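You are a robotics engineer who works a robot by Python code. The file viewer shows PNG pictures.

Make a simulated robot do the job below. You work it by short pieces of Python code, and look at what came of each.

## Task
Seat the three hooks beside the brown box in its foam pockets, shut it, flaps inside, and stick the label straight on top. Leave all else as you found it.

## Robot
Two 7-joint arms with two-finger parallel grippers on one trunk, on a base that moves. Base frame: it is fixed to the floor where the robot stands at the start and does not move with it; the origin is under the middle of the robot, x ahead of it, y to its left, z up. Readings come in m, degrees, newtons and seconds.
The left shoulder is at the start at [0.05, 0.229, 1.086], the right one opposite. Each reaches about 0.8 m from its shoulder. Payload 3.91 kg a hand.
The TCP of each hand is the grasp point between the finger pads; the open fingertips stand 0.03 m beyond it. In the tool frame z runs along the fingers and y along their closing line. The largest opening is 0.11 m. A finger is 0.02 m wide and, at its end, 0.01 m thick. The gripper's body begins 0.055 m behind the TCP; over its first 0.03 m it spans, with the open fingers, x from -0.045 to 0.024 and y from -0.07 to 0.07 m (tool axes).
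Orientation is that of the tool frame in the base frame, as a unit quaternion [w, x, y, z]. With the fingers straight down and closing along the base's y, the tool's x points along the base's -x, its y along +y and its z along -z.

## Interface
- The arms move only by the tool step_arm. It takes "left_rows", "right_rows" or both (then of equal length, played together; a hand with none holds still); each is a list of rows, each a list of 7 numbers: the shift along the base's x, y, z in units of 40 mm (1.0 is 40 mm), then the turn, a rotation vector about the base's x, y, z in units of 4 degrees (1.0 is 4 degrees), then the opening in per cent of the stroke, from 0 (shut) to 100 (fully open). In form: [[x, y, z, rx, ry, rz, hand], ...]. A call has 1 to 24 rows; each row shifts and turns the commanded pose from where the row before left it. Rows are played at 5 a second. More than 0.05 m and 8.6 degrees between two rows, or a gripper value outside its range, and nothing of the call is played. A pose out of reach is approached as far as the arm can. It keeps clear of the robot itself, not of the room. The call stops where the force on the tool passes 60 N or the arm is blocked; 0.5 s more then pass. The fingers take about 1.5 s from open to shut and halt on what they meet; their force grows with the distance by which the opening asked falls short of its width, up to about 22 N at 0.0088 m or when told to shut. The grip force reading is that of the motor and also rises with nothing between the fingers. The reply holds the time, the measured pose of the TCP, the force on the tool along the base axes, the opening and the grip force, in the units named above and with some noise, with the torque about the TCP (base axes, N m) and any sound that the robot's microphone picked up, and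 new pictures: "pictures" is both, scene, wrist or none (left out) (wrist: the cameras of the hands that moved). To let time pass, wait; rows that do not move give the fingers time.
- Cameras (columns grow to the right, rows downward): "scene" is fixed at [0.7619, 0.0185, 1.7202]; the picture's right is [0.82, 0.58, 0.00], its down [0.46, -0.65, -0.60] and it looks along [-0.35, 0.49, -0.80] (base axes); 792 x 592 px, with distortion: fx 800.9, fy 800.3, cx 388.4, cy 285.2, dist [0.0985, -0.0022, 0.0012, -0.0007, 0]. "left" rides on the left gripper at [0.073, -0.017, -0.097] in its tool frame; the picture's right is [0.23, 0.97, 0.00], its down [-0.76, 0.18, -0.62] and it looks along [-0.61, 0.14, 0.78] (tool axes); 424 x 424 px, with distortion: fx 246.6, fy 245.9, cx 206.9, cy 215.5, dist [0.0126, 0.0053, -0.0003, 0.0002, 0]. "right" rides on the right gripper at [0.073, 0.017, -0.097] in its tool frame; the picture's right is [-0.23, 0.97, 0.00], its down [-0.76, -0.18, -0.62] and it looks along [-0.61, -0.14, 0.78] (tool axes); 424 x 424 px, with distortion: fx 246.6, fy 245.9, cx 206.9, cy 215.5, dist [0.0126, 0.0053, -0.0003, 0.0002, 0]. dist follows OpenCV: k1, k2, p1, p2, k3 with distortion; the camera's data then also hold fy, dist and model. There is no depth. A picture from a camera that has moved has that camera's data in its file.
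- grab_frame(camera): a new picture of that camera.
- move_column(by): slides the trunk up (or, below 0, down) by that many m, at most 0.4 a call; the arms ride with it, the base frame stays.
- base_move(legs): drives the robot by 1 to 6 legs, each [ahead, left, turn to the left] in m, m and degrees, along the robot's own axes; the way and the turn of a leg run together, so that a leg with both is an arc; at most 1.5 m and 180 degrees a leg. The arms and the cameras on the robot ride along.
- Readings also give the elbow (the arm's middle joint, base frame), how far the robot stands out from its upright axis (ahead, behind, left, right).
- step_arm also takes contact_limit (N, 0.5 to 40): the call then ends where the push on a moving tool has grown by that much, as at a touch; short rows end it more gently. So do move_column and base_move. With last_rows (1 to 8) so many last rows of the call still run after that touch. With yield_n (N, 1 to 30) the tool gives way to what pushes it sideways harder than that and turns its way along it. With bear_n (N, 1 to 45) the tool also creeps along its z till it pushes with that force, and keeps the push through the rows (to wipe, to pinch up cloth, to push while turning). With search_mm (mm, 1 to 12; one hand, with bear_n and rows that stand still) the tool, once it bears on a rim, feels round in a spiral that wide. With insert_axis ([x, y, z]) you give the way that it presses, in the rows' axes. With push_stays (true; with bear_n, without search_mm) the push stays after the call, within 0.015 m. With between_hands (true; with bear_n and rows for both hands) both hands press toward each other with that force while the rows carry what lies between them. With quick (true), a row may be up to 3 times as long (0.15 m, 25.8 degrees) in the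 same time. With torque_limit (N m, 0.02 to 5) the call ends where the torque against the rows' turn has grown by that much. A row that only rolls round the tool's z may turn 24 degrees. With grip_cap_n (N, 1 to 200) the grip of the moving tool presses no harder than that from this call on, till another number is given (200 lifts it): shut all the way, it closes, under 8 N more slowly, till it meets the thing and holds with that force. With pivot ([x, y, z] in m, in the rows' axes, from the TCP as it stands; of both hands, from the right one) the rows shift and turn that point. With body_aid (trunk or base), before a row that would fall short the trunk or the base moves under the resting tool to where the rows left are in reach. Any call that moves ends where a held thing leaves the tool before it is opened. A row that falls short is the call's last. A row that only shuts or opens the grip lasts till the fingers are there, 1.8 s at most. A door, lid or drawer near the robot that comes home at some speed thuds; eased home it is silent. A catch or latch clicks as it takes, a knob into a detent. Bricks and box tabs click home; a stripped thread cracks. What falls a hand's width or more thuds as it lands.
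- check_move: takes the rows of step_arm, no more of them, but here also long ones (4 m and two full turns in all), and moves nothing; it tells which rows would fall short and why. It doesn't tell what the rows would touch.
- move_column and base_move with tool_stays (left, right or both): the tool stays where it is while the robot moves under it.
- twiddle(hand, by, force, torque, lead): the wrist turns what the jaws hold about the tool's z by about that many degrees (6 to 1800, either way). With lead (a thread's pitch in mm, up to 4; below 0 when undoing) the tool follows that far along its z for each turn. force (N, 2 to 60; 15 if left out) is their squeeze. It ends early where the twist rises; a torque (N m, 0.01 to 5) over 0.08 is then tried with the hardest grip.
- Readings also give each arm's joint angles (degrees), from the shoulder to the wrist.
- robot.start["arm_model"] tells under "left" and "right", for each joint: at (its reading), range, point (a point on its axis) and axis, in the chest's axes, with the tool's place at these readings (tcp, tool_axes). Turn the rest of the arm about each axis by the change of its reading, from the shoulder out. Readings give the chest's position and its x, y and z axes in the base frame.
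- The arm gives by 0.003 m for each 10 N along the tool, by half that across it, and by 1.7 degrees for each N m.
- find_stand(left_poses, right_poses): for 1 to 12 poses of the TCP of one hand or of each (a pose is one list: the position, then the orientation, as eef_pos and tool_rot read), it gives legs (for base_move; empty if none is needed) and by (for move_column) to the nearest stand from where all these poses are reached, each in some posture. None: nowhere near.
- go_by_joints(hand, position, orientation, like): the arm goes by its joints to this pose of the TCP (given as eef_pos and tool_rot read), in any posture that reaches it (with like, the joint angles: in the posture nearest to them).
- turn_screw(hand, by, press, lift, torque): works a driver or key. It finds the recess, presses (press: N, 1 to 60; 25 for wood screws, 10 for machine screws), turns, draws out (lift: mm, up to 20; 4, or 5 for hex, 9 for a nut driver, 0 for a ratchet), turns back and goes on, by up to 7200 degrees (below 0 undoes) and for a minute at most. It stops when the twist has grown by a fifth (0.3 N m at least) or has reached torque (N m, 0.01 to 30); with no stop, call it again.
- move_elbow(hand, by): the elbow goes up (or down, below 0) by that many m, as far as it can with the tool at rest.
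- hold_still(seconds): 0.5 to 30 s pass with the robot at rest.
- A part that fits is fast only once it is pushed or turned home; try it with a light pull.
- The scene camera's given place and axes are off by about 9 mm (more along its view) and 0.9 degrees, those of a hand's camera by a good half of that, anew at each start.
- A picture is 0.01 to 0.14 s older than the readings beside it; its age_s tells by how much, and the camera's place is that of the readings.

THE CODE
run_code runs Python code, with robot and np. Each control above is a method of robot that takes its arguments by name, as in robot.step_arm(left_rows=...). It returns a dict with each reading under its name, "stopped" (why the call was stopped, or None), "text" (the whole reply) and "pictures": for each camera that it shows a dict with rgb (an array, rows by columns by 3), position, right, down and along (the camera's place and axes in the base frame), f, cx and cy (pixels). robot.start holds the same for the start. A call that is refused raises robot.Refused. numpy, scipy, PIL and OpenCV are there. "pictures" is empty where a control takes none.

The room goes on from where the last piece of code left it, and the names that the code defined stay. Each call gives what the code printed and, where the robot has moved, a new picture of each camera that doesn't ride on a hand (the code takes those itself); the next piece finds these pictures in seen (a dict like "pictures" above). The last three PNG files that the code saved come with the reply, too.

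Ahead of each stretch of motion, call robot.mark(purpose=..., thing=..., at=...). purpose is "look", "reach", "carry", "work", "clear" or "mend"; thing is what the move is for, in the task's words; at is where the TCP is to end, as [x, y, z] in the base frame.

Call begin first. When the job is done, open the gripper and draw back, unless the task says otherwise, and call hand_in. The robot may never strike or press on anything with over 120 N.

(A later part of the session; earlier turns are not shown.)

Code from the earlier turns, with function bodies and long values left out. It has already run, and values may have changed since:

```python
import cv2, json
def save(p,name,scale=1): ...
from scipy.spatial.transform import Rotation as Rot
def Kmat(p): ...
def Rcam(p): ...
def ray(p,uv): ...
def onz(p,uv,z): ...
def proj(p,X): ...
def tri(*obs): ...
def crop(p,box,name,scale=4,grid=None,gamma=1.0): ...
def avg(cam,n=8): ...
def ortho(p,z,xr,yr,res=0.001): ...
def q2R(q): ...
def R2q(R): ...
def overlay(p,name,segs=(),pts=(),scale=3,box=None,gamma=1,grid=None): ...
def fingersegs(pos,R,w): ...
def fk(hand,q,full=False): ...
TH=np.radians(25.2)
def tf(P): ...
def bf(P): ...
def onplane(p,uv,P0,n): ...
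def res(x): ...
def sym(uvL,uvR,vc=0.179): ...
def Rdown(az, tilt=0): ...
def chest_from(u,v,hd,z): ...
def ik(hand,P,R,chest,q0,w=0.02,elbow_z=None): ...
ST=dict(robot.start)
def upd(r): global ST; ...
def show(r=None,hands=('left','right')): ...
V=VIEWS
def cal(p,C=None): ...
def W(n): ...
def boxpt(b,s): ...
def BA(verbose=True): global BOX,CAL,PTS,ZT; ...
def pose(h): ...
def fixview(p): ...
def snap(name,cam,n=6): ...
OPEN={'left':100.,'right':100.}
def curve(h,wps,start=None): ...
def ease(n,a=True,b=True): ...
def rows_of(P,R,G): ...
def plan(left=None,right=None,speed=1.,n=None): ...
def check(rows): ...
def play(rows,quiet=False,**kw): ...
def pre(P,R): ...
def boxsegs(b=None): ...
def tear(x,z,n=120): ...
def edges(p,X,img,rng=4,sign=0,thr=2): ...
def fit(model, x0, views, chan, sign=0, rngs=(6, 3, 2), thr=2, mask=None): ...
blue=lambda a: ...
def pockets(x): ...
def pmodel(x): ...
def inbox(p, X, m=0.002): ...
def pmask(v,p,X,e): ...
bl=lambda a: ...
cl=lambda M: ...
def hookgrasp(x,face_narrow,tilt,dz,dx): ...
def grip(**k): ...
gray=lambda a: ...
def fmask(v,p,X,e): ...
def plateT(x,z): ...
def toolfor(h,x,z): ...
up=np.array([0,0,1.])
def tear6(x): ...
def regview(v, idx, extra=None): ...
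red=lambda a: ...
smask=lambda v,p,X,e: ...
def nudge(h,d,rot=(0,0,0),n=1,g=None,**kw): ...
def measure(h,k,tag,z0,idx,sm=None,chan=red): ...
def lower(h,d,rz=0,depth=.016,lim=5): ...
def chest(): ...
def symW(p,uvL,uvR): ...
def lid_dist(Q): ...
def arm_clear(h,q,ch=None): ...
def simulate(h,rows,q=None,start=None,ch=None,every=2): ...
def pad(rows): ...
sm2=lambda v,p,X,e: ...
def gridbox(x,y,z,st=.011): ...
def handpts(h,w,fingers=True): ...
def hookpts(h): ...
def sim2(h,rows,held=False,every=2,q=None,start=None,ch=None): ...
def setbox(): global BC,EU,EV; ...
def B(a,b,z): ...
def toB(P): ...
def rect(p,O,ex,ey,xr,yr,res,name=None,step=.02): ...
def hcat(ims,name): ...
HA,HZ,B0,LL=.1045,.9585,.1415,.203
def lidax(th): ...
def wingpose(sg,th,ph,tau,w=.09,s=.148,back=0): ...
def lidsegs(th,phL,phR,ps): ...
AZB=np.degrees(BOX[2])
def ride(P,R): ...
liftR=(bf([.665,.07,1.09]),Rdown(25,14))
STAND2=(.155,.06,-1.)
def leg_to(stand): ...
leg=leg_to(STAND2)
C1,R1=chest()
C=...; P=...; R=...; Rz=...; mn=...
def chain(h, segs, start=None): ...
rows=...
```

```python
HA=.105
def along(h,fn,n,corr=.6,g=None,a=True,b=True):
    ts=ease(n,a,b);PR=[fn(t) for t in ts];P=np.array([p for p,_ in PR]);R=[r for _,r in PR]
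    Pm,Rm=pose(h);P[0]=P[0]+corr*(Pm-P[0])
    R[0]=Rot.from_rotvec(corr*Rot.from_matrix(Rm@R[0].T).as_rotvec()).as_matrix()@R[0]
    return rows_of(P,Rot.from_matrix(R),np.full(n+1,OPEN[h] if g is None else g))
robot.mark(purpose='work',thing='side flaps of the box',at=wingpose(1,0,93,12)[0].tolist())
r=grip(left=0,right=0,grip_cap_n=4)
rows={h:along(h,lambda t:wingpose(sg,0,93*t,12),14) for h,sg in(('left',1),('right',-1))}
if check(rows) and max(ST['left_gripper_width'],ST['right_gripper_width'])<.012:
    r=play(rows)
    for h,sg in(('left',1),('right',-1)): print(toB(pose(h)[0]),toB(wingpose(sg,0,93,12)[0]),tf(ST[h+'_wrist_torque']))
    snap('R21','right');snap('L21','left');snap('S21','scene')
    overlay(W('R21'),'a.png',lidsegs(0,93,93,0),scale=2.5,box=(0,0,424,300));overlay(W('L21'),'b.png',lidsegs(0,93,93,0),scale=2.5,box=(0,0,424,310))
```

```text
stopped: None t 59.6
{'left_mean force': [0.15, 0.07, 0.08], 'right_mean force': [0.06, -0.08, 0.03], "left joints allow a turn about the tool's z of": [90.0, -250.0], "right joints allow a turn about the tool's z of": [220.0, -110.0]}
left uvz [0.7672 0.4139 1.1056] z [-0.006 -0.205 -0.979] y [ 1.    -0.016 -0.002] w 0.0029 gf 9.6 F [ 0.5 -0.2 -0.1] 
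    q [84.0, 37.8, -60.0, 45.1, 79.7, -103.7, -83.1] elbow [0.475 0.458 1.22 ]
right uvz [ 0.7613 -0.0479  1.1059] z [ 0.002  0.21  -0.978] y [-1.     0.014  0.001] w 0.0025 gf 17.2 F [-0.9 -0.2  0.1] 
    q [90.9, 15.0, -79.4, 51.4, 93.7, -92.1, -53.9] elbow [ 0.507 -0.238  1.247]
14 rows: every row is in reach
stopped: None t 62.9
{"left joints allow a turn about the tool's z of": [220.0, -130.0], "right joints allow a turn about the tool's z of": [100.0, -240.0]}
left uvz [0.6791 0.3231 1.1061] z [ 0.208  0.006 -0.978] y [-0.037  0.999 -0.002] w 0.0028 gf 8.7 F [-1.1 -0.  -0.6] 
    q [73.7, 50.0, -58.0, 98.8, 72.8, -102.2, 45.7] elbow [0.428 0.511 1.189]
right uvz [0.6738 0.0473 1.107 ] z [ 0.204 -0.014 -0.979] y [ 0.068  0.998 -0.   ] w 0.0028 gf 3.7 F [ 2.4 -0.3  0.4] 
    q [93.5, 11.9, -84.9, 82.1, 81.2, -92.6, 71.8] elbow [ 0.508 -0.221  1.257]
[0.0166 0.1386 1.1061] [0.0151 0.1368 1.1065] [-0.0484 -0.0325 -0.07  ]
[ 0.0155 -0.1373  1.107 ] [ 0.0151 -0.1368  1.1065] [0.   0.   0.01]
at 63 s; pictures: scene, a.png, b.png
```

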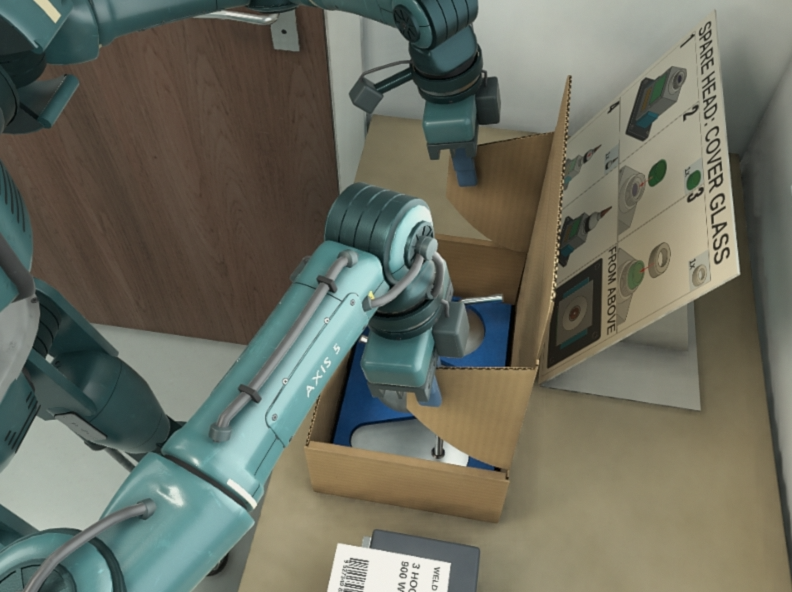

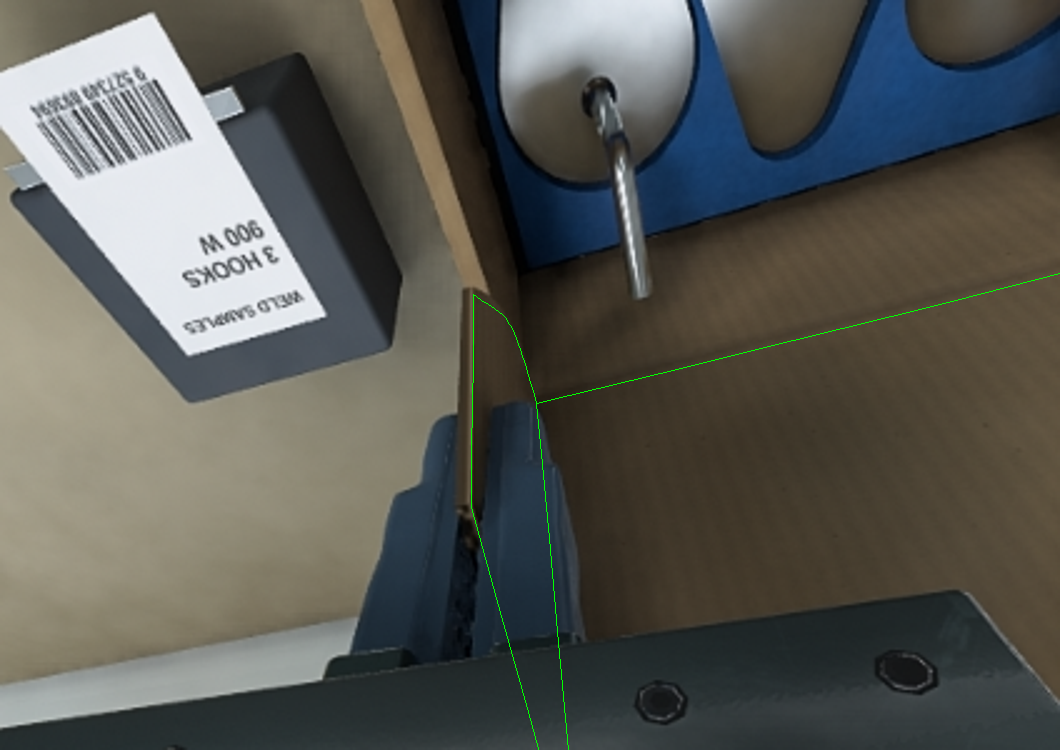

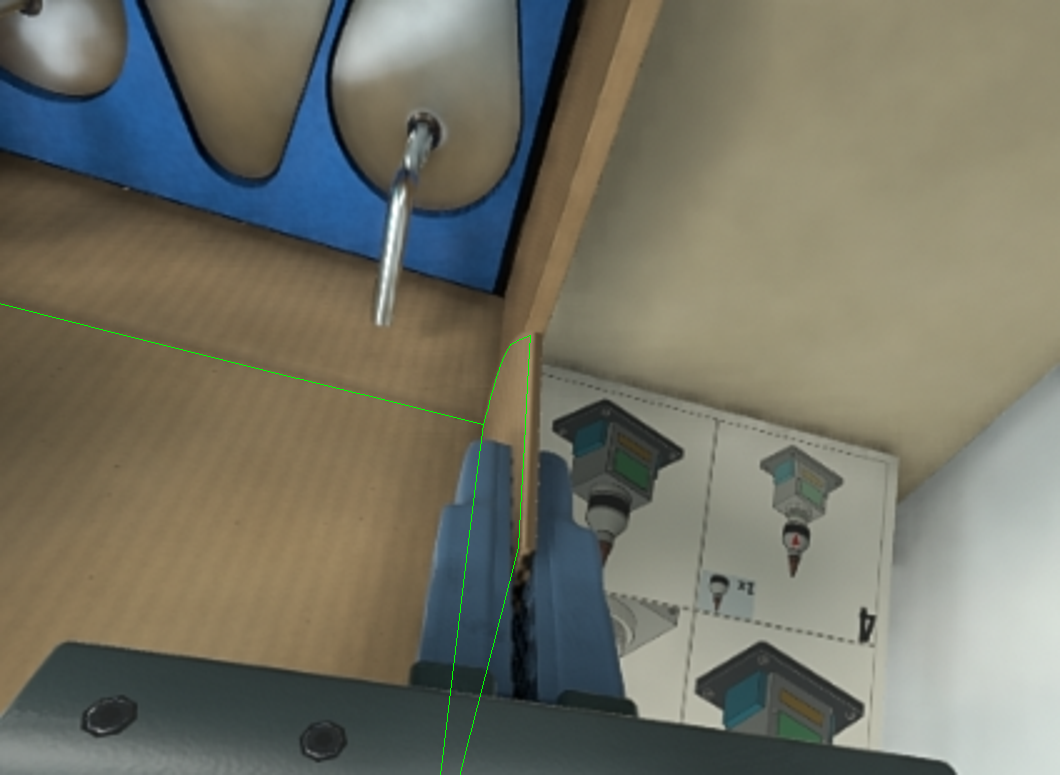

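```python
def cuboid(P,R,x,y,z):
    c=[(x[0],y[0]),(x[1],y[0]),(x[1],y[1]),(x[0],y[1]),(x[0],y[0])]
    return [[P+R@[a,b,k] for a,b in c] for k in z]+[[P+R@[a,b,z[0]],P+R@[a,b,z[1]]] for a,b in c[:4]]
P,R,w=V['S21']['hands']['left']
overlay(W('S21'),'a.png',cuboid(P,R,(-.045,-.024),(-.018,.018),(-.105,-.058))+cuboid(P,R,(-.024,.024),(-.056,.056),(-.108,-.055))+lidsegs(0,93,93,0),box=(340,30,590,260),scale=5)
P,R,w=V['S2']['hands']['left']
overlay(W('S2'),'b.png',cuboid(P,R,(-.045,-.024),(-.018,.018),(-.105,-.058))+cuboid(P,R,(-.024,.024),(-.056,.056),(-.108,-.055)),box=(215,200,395,400),scale=4)
for tau in(12,18,22,26,30):
    P,R=wingpose(1,0,92,tau);H=toB(handpts('left',.003)@R.T+P);H=H[H[:,1]<.137]
    print(tau,np.hypot(H[:,0]-HA,H[:,2]-HZ-LL).min())
```

```text
12 0.058440315878790144
18 0.06597470090877479
22 0.07107387564417691
26 0.07619397051309643
30 0.08130842857951236
at 63 s; pictures: a.png, b.png
```

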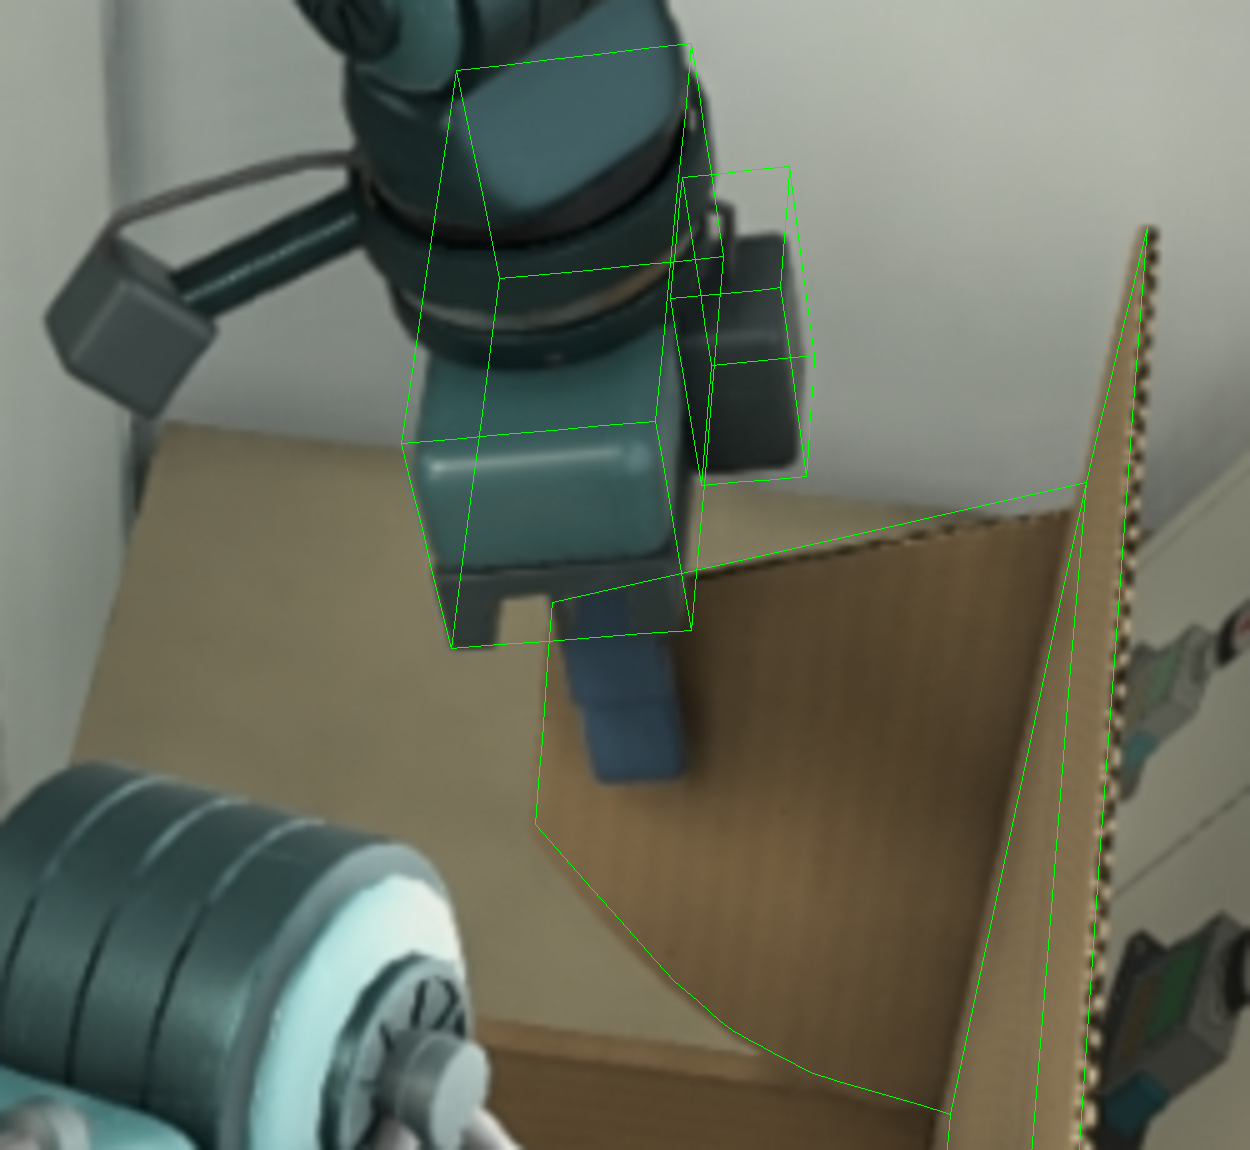

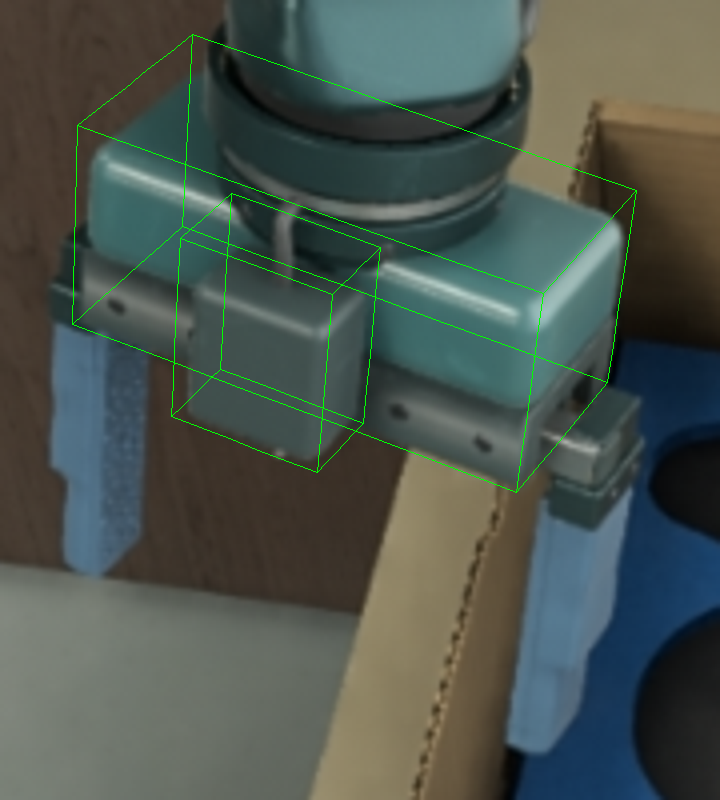

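```python
WING=[(0,0),(.035,.011),(.055,.024),(.07,.038),(.1065,.087),(.1065,.16),(0,.195)]
TH1=45
fL=lambda t:wingpose(1,TH1*t,93,12+17*t,w=.09+.001*t);fR=lambda t:wingpose(-1,TH1*t,93,12-14*t)
rows={'left':along('left',fL,12),'right':along('right',fR,12)}
for h in rows: simulate(h,rows[h],every=4)
if check(rows):
    robot.mark(purpose='work',thing='lid of the box',at=fL(1)[0].tolist())
    r=play(rows)
    for h,f in(('left',fL),('right',fR)): print(toB(pose(h)[0]),toB(f(1)[0]),tf(ST[h+'_wrist_torque']))
    snap('R22','right');snap('L22','left');snap('S22','scene')
    sg=lidsegs(45,93,93,0)+boxsegs()[1:2]
    overlay(W('R22'),'a.png',sg,scale=2.5,box=(0,0,424,300));overlay(W('L22'),'b.png',sg,scale=2.5,box=(0,0,424,310));overlay(W('S22'),'c.png',sg,scale=2,box=(150,50,620,592))
```

```text
3 [0.644 0.323 1.08 ] [ 63.  63. -58. 122.  57. -85.  57.] 0.0 elbow [0.367 0.555 1.178] lid 0.222
7 [0.613 0.323 1.037] [ 44.  73. -64. 137.  15. -67.  79.] 0.0 elbow [0.305 0.58  1.169] lid 0.309
11 [0.599 0.323 0.999] [ 28.  71. -70. 134. -30. -64. 101.] 0.0 elbow [0.286 0.577 1.14 ] lid 0.349
3 [0.64  0.048 1.08 ] [ 92.  16. -89.  99.  70. -89.  85.] 0.0 elbow [ 0.504 -0.243  1.248] lid 0.194
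7 [0.609 0.049 1.038] [ 88.  17. -96. 112.  52. -88. 100.] 0.0 elbow [ 0.502 -0.249  1.226] lid 0.258
11 [0.595 0.049 1.   ] [  84.   16. -104.  116.   36.  -89.  109.] 0.0 elbow [ 0.502 -0.241  1.202] lid 0.282
12 rows: every row is in reach
stopped: None t 65.9
{"left joints allow a turn about the tool's z of": [300.0, -180.0], "right joints allow a turn about the tool's z of": [130.0, -210.0]}
left uvz [0.5986 0.3216 0.999 ] z [ 0.962  0.012 -0.271] y [-0.024  0.999 -0.04 ] w 0.0029 gf 9.3 F [-0.4  3.8  2.6] 
    q [29.0, 71.4, -70.8, 133.9, -30.2, -64.4, 101.6] elbow [0.289 0.577 1.139]
right uvz [0.5965 0.0488 0.9993] z [ 0.684 -0.008 -0.73 ] y [0.051 0.998 0.037] w 0.003 gf 3.6 F [ 1.8 -1.4  1.3] 
    q [84.4, 15.5, -104.7, 116.1, 35.7, -89.0, 109.8] elbow [ 0.501 -0.241  1.207]
[-0.0639  0.1359  0.999 ] [-0.0639  0.1367  0.9989] [-0.0144  0.0399  0.25  ]
[-0.0618 -0.1369  0.9993] [-0.0632 -0.1368  0.9996] [-0.0442 -0.0234 -0.09  ]
at 66 s; pictures: scene, a.png, b.png, c.png
```

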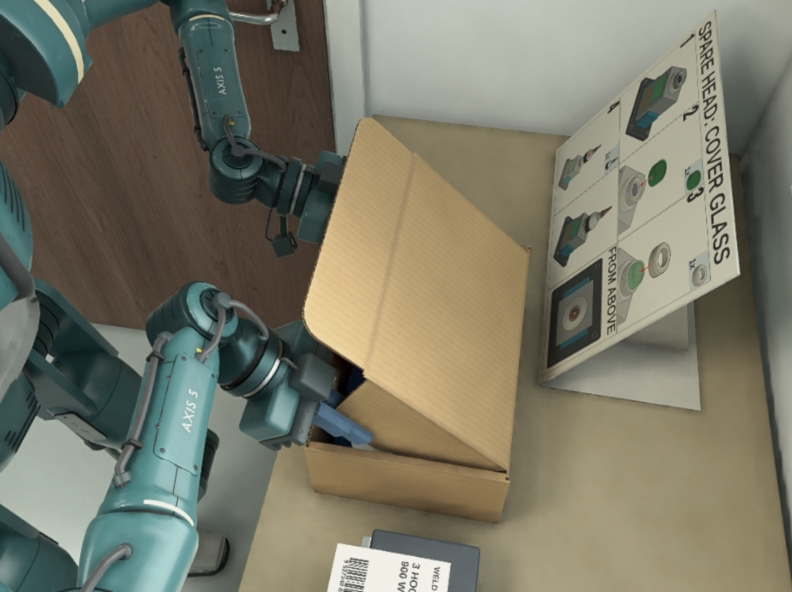

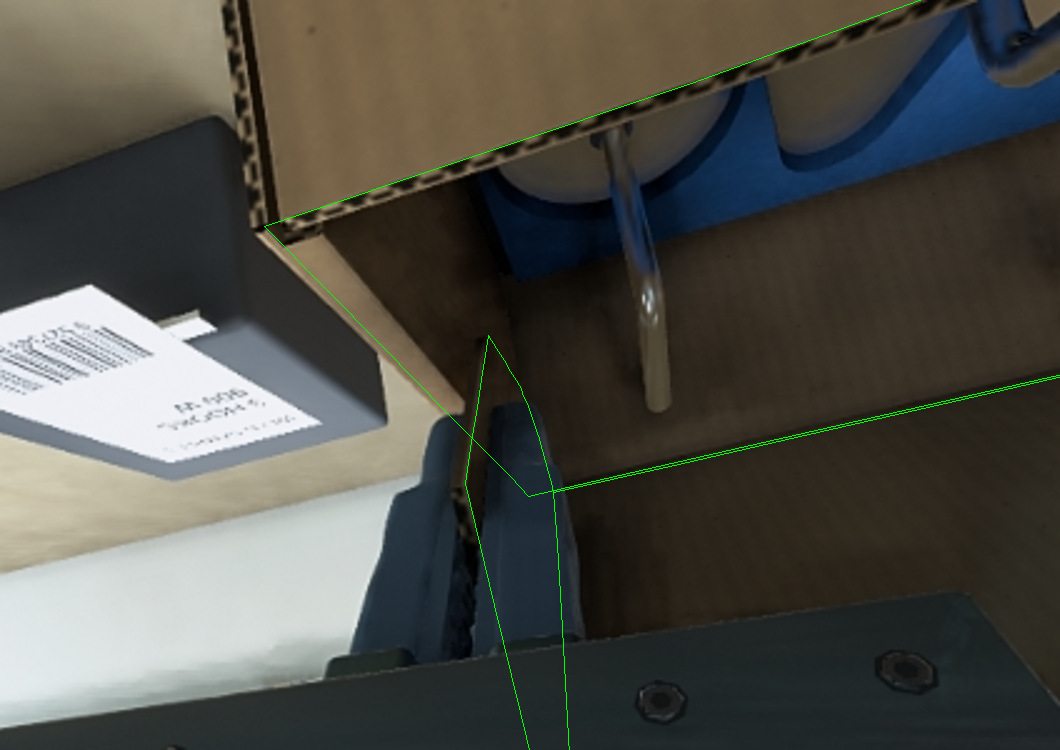

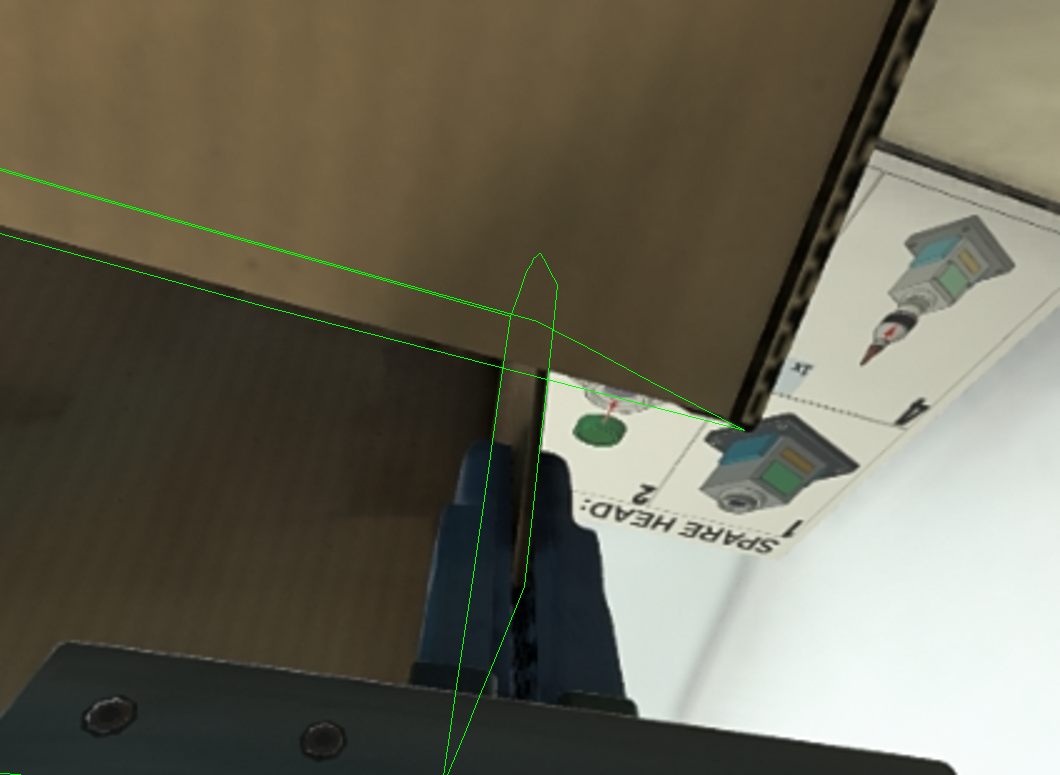

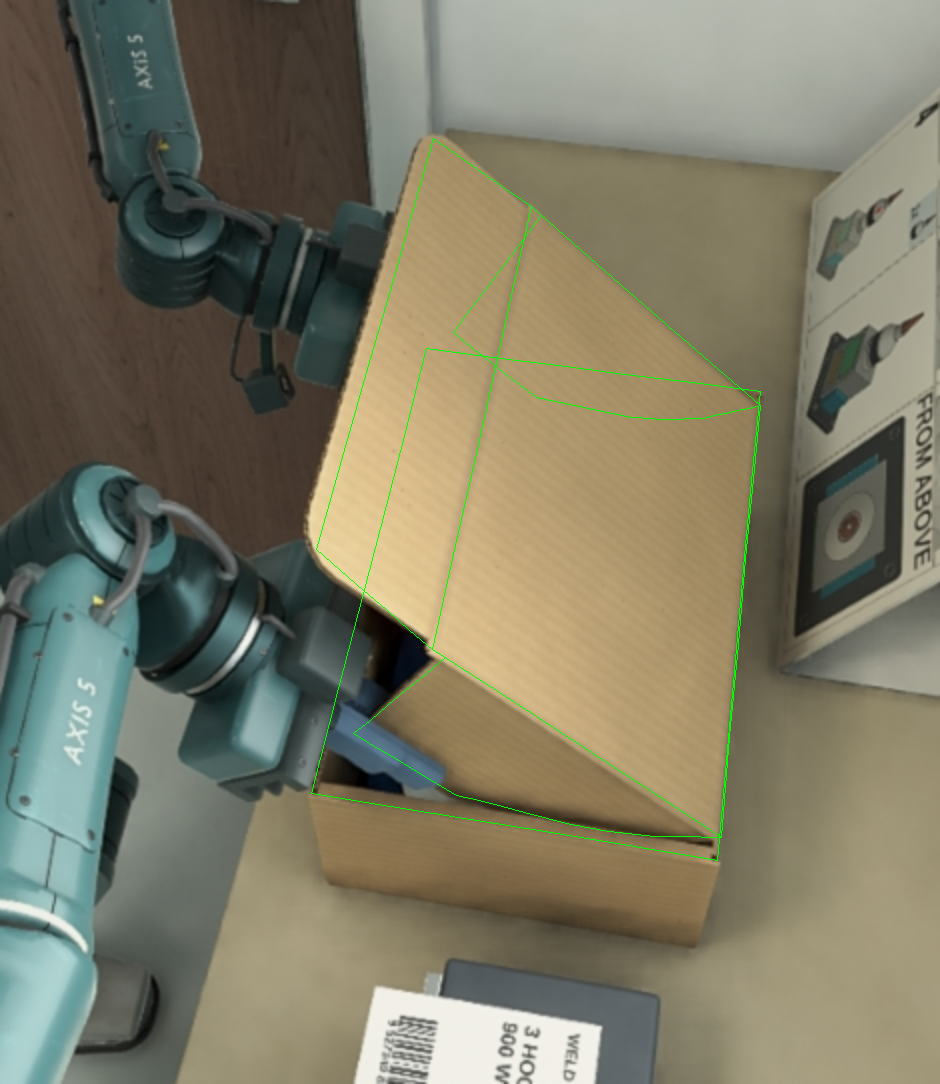

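```python
es,en=lidax(45)
rect(W('S22'),B(HA,0,HZ)-en*.0015,EV,es,(-.17,.17),(-.02,.30),.0003,'a.png',.02)
crop(V['S22'],(290,100,450,400),'b.png',4,10)
crop(V['S0'],(510,260,580,400),'c.png',8,10)
```

```text
at 66 s; pictures: a.png, b.png, c.png
```

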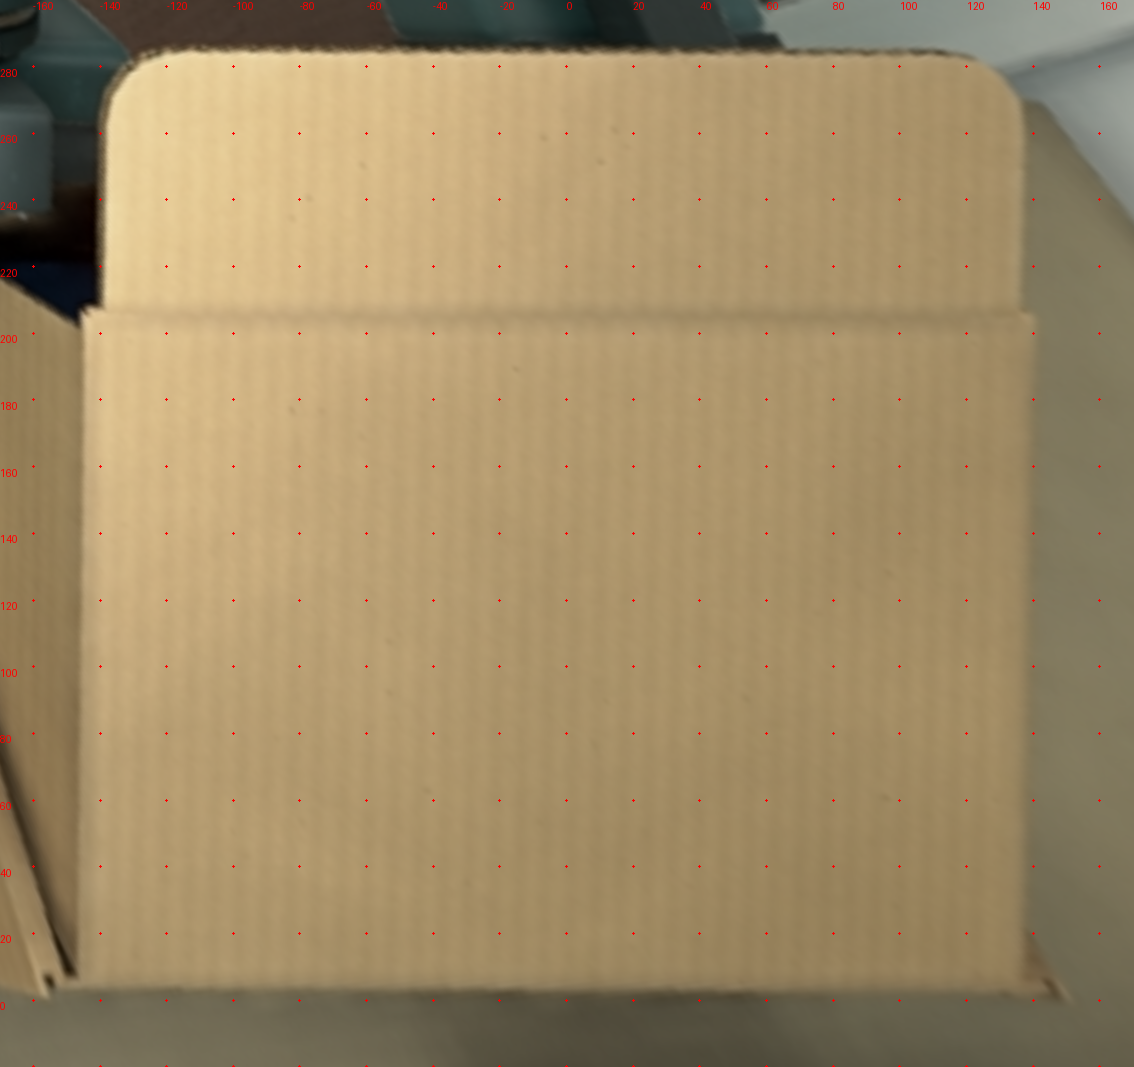

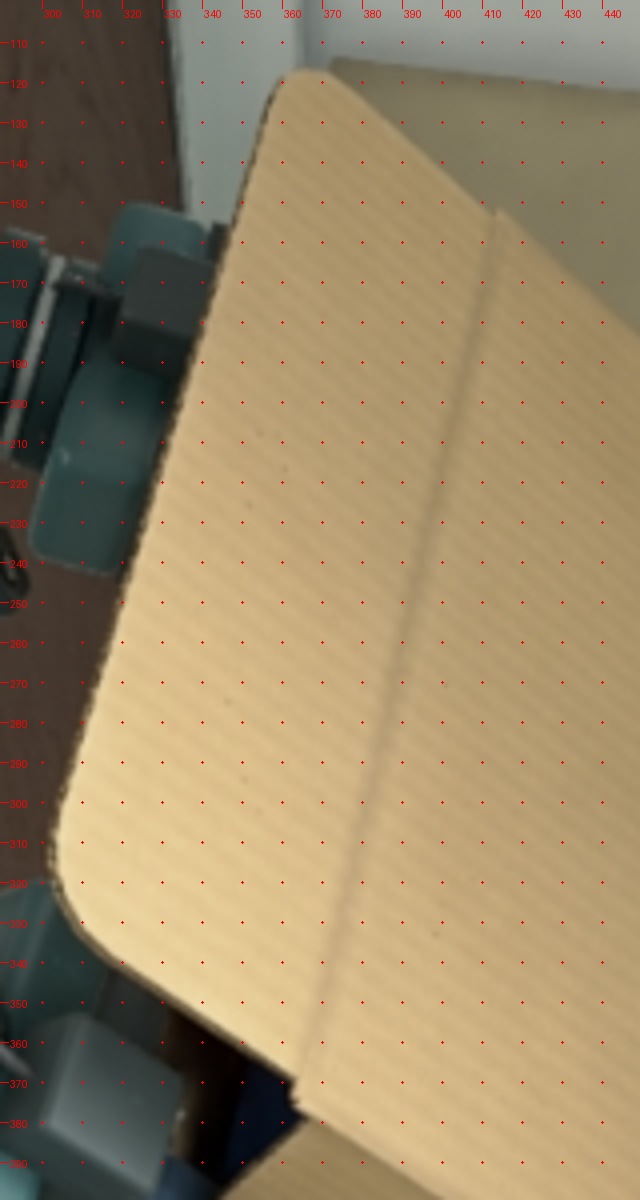

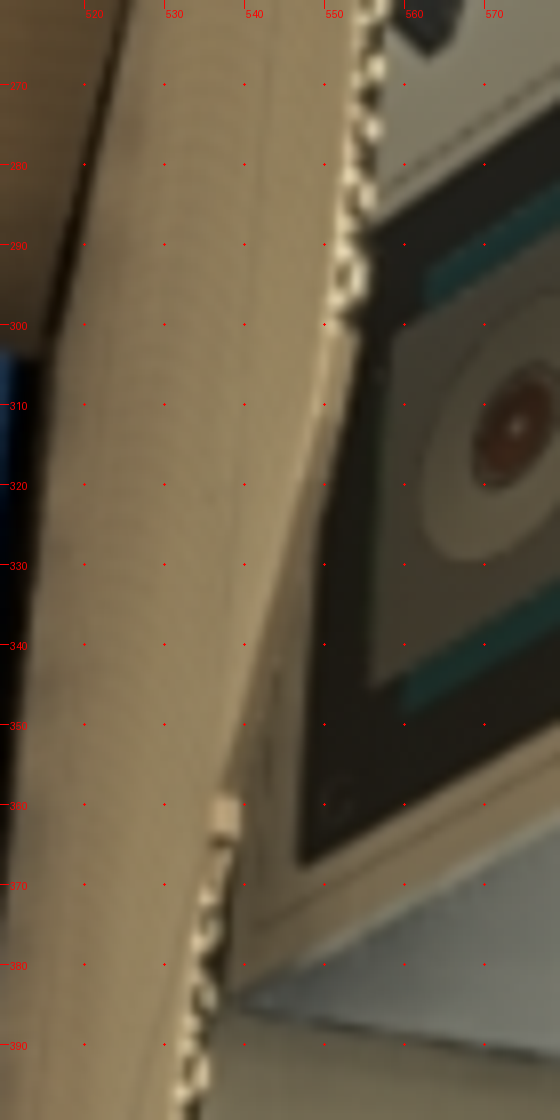

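```python
from scipy.spatial import cKDTree
FLEN=.079
def lidsegs(th,phL,phR,ps):
    es,en=lidax(th);H=B(HA,0,HZ);o=[[H+EV*b+es*s for b,s in((-B0,0),(B0,0),(B0,LL),(-B0,LL),(-B0,0))]]
    for sg,ph in((1,phL),(-1,phR)):
        ew=sg*np.cos(np.radians(ph))*EV+np.sin(np.radians(ph))*en
        o.append([H+sg*B0*EV+s*es+w*ew for w,s in WING])
    ef=lidax(th+ps)[0];C=H+es*LL
    o.append([C+EV*b+ef*s for b,s in((-.138,0),(-.138,FLEN-.012),(-.126,FLEN),(.126,FLEN),(.138,FLEN-.012),(.138,0))])
    return o
def lidcloud(th,ps,parts='lwfb'):
    es,en=lidax(th);H=B(HA,0,HZ);ef=lidax(th+ps)[0];o=[]
    g=lambda a,b:np.array(np.meshgrid(np.arange(a[0],a[1]+1e-4,.002),np.arange(b[0],b[1]+1e-4,.002))).reshape(2,-1).T
    if 'l' in parts: q=g((-B0,B0),(.001,LL));o.append(H+q[:,:1]*EV+q[:,1:]*es)
    if 'f' in parts: q=g((-.138,.138),(.001,FLEN));o.append(H+es*LL+q[:,:1]*EV+q[:,1:]*ef)
    if 'w' in parts:
        q=g((0,.1065),(0,.195));q=q[(q[:,1]>=np.interp(q[:,0],*np.array(WING[:5]).T))&(q[:,1]<=.195-q[:,0]*.329)]
        for sg in(1,-1): o.append(H+sg*B0*EV+q[:,:1]*en+q[:,1:]*es)
    if 'b' in parts:
        q=g((-.153,.153),(.84,.958));o.append(BC-.103*EU+q[:,:1]*EV+q[:,1:]*up)
        q=g((-.104,.104),(.84,.958))
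        for b in(-.153,-.146,.146,.153): o.append(BC+b*EV+q[:,:1]*EU+q[:,1:]*up)
    return cKDTree(np.concatenate(o))
def flappose(th,ps,tau,b=-.075,gap=0):
    ef,nin=lidax(th+ps);C=B(HA,b,HZ)+lidax(th)[0]*LL;R=Rdown(AZB,tau)
    d,cx=(.058,.01) if th+ps-tau<90 else (.038,-.01)
    return C+ef*d-nin*(.0015+gap)-R@[cx,0,.03],R
def traj(h,rows,start=None):
    P,R=start or pose(h);o=[]
    for x in rows:
        P=P+x[:3]*.04;R=Rot.from_rotvec(np.radians(x[3:6]*4)).as_matrix()@R;o.append((P,R,x[6]*.0011))
    return o
def clear(h,T,tree,fingers=True): return np.array([tree.query(handpts(h,w,fingers)@R.T+P)[0].min() for P,R,w in T]).round(3)
for tau in(29,33,37):
    P,R=wingpose(1,45,92,tau,w=.092);print(tau,[clear('left',[(P,R,.003)],lidcloud(45,ps,'f'))[0] for ps in(60,70,75,80,85,90,100,110)],clear('left',[(P,R,.003)],lidcloud(45,0,'b')))
P,R=pose('right');OPEN['right']=16
rr=chain('right',[([(P-R[:,2]*.055-EV*.004,R,16),(B(-.13,-.128,1.12),Rdown(AZB,27),0),(B(-.118,-.10,1.192),Rdown(AZB,14)),(*flappose(45,0,5,gap=.018),0)],12)])
OPEN['right']=0
print(clear('right',traj('right',rr),lidcloud(45,0)));q=simulate('right',rr,every=4)
fF=lambda t:flappose(45,106*t,5+27*t)
r2=rows_of(np.array([fF(t)[0] for t in ease(10)]),Rot.from_matrix([fF(t)[1] for t in ease(10)]),np.zeros(11))
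simulate('right',r2,q=q,start=fF(0),every=5)
print([clear('right',[(*fF(t),0)],lidcloud(45,106*t),False)[0] for t in np.linspace(0,1,6)])
# has the box moved?
def shift(a,b,box):
    A,Bm=[gray(V[v]['rgb'])[box[1]:box[3],box[0]:box[2]].astype(np.float32) for v in(a,b)]
    return cv2.findTransformECC(A,Bm,np.eye(2,3,dtype=np.float32),cv2.MOTION_TRANSLATION)[1][:,2]
print(shift('S19','S22',(300,470,340,505)),shift('S19','S22',(470,500,504,530)))
```

```text
29 [np.float64(0.021), np.float64(0.011), np.float64(0.005), np.float64(0.005), np.float64(0.011), np.float64(0.017), np.float64(0.021), np.float64(0.018)] [0.022]
33 [np.float64(0.026), np.float64(0.014), np.float64(0.009), np.float64(0.009), np.float64(0.013), np.float64(0.019), np.float64(0.023), np.float64(0.019)] [0.024]
37 [np.float64(0.03), np.float64(0.018), np.float64(0.014), np.float64(0.013), np.float64(0.016), np.float64(0.022), np.float64(0.025), np.float64(0.02)] [0.026]
right max step 33.2 4.9
[0.005 0.007 0.013 0.024 0.026 0.038 0.024 0.011 0.009 0.006 0.012 0.02 ]
3 [0.542 0.048 1.07 ] [ 90.  16. -94. 126.  53. -99. 109.] 0.0 elbow [ 0.505 -0.241  1.239] lid 0.313
7 [0.535 0.078 1.182] [  98.   10.  -74.  109.   85. -106.   96.] 0.0 elbow [ 0.507 -0.211  1.288] lid 0.301
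11 [0.601 0.111 1.188] [  97.    2.  -74.   81.   90. -106.   78.] 0.0 elbow [ 0.51  -0.166  1.286] lid 0.229
4 [0.563 0.111 1.126] [  93.    5.  -81.  102.   76. -100.   94.] 0.0 elbow [ 0.512 -0.185  1.261] lid 0.265
9 [0.577 0.111 1.09 ] [ 92.   6. -90. 108.  61. -96. 100.] 0.0 elbow [ 0.513 -0.186  1.251] lid 0.276
[np.float64(0.07), np.float64(0.075), np.float64(0.08), np.float64(0.086), np.float64(0.081), np.float64(0.071)]
[-0.4987 -0.4457] [0.0556 0.4679]
at 66 s; pictures: none, as the robot has not moved
```

```python
P,R=pose('right')
robot.mark(purpose='reach',thing='front flap of the box',at=flappose(45,0,5,gap=.014)[0].tolist())
grip(right=16,quiet=True)
rr=chain('right',[([(P-R[:,2]*.055-EV*.004,R,16),(B(-.132,-.128,1.125),Rdown(AZB,27),0),(B(-.118,-.10,1.199),Rdown(AZB,14)),(*flappose(45,0,5,gap=.014),0)],12)])
rl=along('left',lambda t:wingpose(1,45,93-t,29+6*t,w=.091+.0005*t),6,corr=.2)
rows=pad({'left':rl,'right':rr})
if check(rows):
    r=play(rows)
    if not r['stopped']:
        fF=lambda t:flappose(45,max(0,120*t-14),5+27*t,gap=max(0,.014*(1-120*t/14)))
        rows={'right':along('right',fF,12)}
        robot.mark(purpose='work',thing='front flap of the box',at=fF(1)[0].tolist())
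        r=play(rows);show(hands=['left'])
        print(toB(pose('right')[0]),toB(fF(1)[0]))
    snap('R23','right');snap('L23','left');snap('S23','scene')
    sg=lidsegs(45,90,90,106)+boxsegs()[1:2]
    overlay(W('R23'),'a.png',sg,scale=2.5,box=(0,0,424,300));overlay(W('L23'),'b.png',sg,scale=2.5,box=(0,0,424,310));overlay(W('S23'),'c.png',sg,scale=2,box=(150,50,620,592))
```

```text
right max step 33.4 4.9
12 rows: every row is in reach
stopped: None t 69.9
{"left joints allow a turn about the tool's z of": [290.0, -70.0], "right joints allow a turn about the tool's z of": [90.0, -250.0]}
left uvz [0.5972 0.3236 0.9976] z [ 0.984  0.001 -0.18 ] y [-0.005  1.    -0.024] w 0.0028 gf 9.9 F [0.4 0.6 0.3] 
    q [26.4, 70.8, -71.6, 131.6, -40.5, -64.4, 105.9] elbow [0.284 0.572 1.136]
right uvz [0.5974 0.1087 1.1838] z [ 0.081  0.004 -0.997] y [0.014 1.    0.005] w 0.0 gf 0.1 F [-0.3  0.3 -0.4] 
    q [101.6, 3.1, -79.7, 81.2, 95.4, -101.3, 78.4] elbow [ 0.508 -0.174  1.306]
stopped: None t 72.7
{"right joints allow a turn about the tool's z of": [90.0, -280.0]}
right uvz [0.5748 0.1112 1.093 ] z [ 0.536 -0.008 -0.844] y [0.016 1.    0.001] w 0.0 gf 0.0 F [-5.5 -1.4  7. ] 
    q [99.0, 5.1, -95.1, 108.2, 65.5, -90.3, 103.4] elbow [ 0.508 -0.182  1.286]
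left uvz [0.5975 0.3231 0.9973] z [ 0.984  0.005 -0.176] y [-0.009  1.    -0.024] w 0.0028 gf 9.9 F [2.1 0.8 0.5] 
    q [26.5, 70.7, -71.6, 131.3, -40.6, -64.3, 106.0] elbow [0.284 0.572 1.136]
[-0.0845 -0.0749  1.093 ] [-0.0827 -0.075   1.0897]
at 73 s; pictures: scene, a.png, b.png, c.png
```

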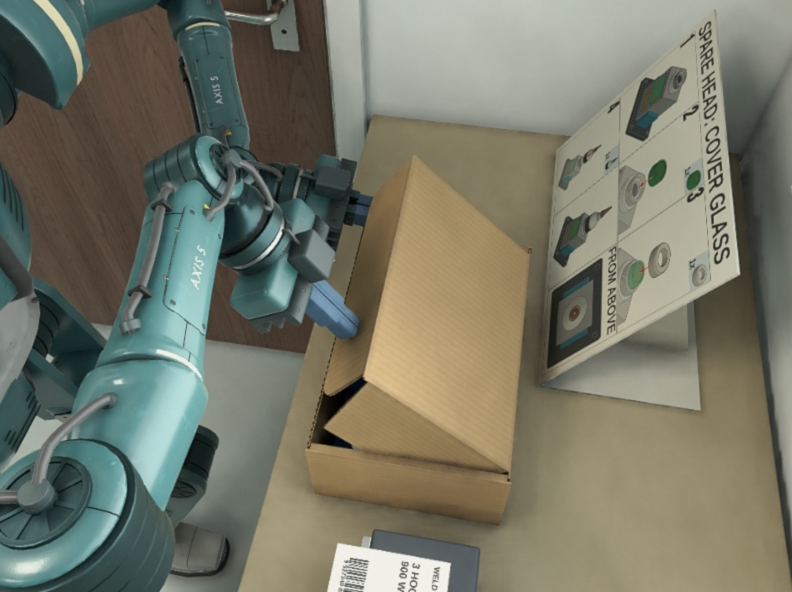

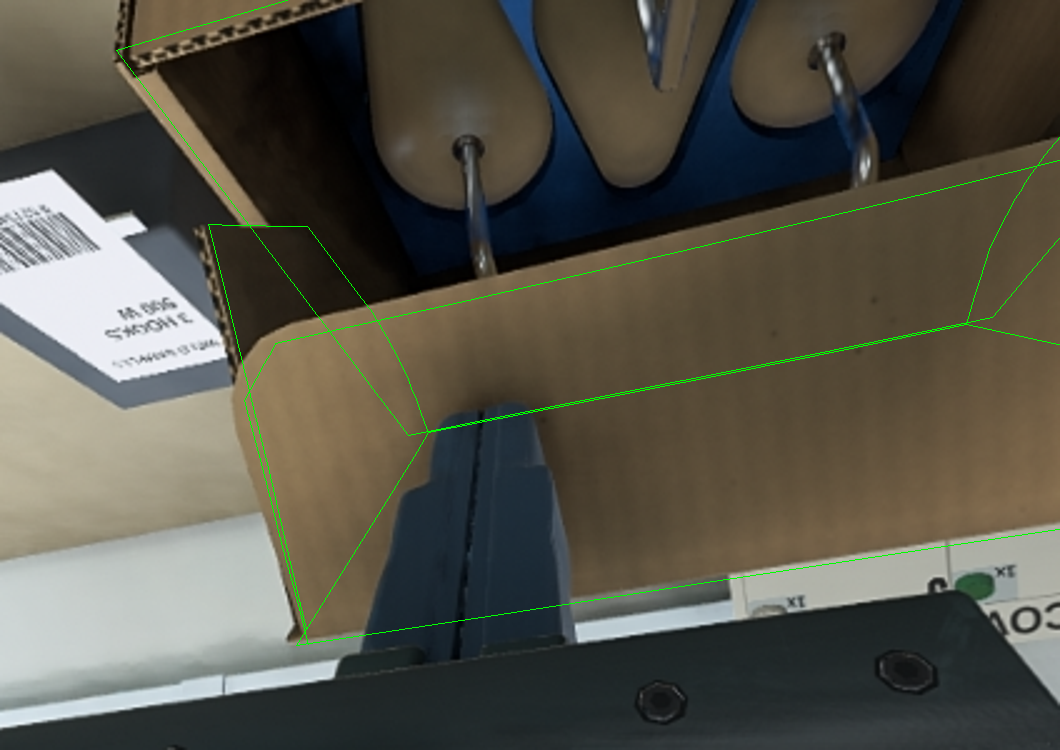

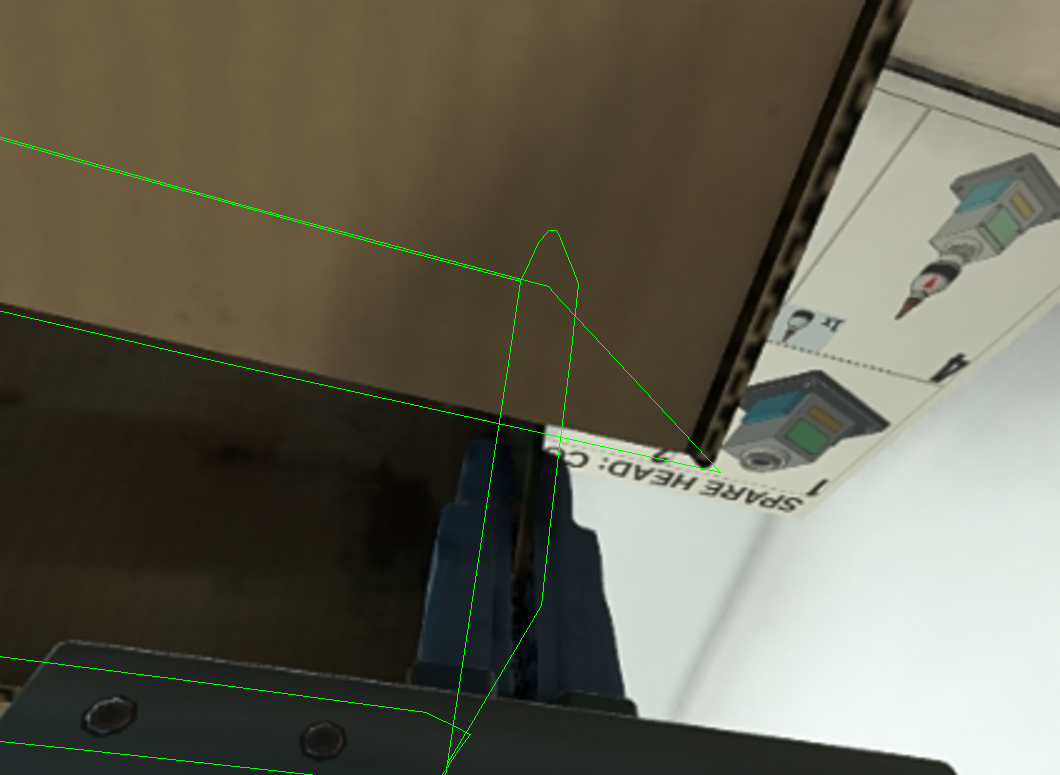

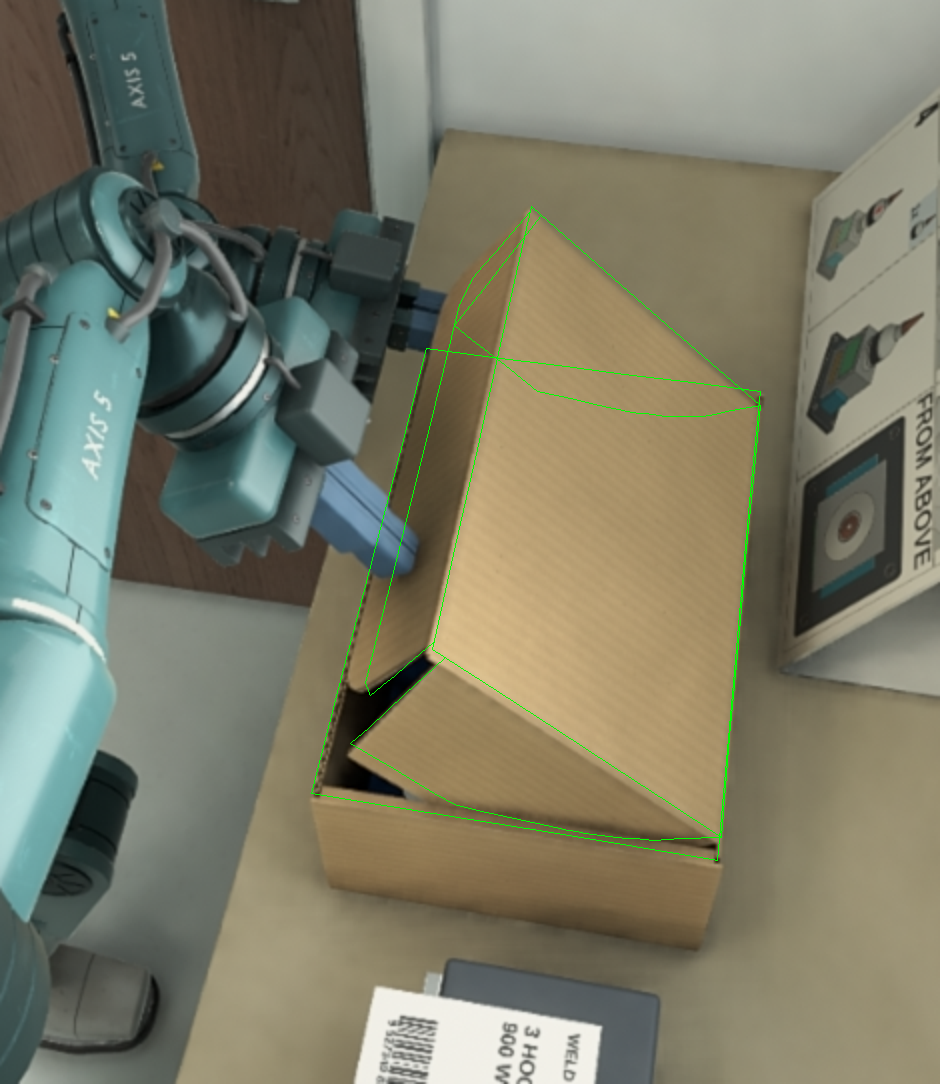

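```python
print(tf(ST['right_wrist_torque']),tf(ST['left_wrist_torque']));print(r['text'][-900:])
crop(V['S23'],(300,290,420,470),'a.png',7,10)
crop(V['S23'],(335,140,435,260),'b.png',8,10)
crop(V['L23'],(60,130,330,310),'c.png',5,20,gamma=.5)
```

```text
[-0.0202 -0.09   -0.03  ] [ 0.0117  0.0719 -0.03  ]
: [0.628, -0.178, 0.746, 0.134]
left_contact_force: [1.6, 1.6, 0.5]
left_wrist_torque: [-0.02, 0.07, -0.03]
left_gripper_width: 0.0028
left_finger_force: 9.9
left_joint angles: [26.5, 70.7, -71.6, 131.3, -40.6, -64.3, 106.0]
left_elbow: [0.013, 0.6387, 1.1358]
right_eef_pos: [0.4734, 0.3458, 1.0928]
right_tool_rot: [0.273, -0.202, 0.939, 0.059]
right_contact_force: [-4.4, -3.6, 7.0]
right_wrist_torque: [0.02, -0.09, -0.03]
right_gripper_width: 0.0
right_finger_force: 0.0
right_joint angles: [99.0, 5.1, -95.1, 108.2, 65.5, -90.3, 103.4]
right_elbow: [0.5376, 0.0515, 1.286]
right joints allow a turn about the tool's z of: [90.0, -280.0]
trunk travel left (down, up): [-0.459, 0.044]
robot x, y, heading: [0.1188, 0.1241, 23.8]
stands out: [0.463, 0.295, 0.58, 0.295]
chest position: [0.1156, 0.124, 1.2396]
chest axes: [[0.9169, 0.3991, 0.0006], [-0.3991, 0.9169, 0.0], [-0.0006, -0.0002, 1.0]]
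at 73 s; pictures: a.png, b.png, c.png
```

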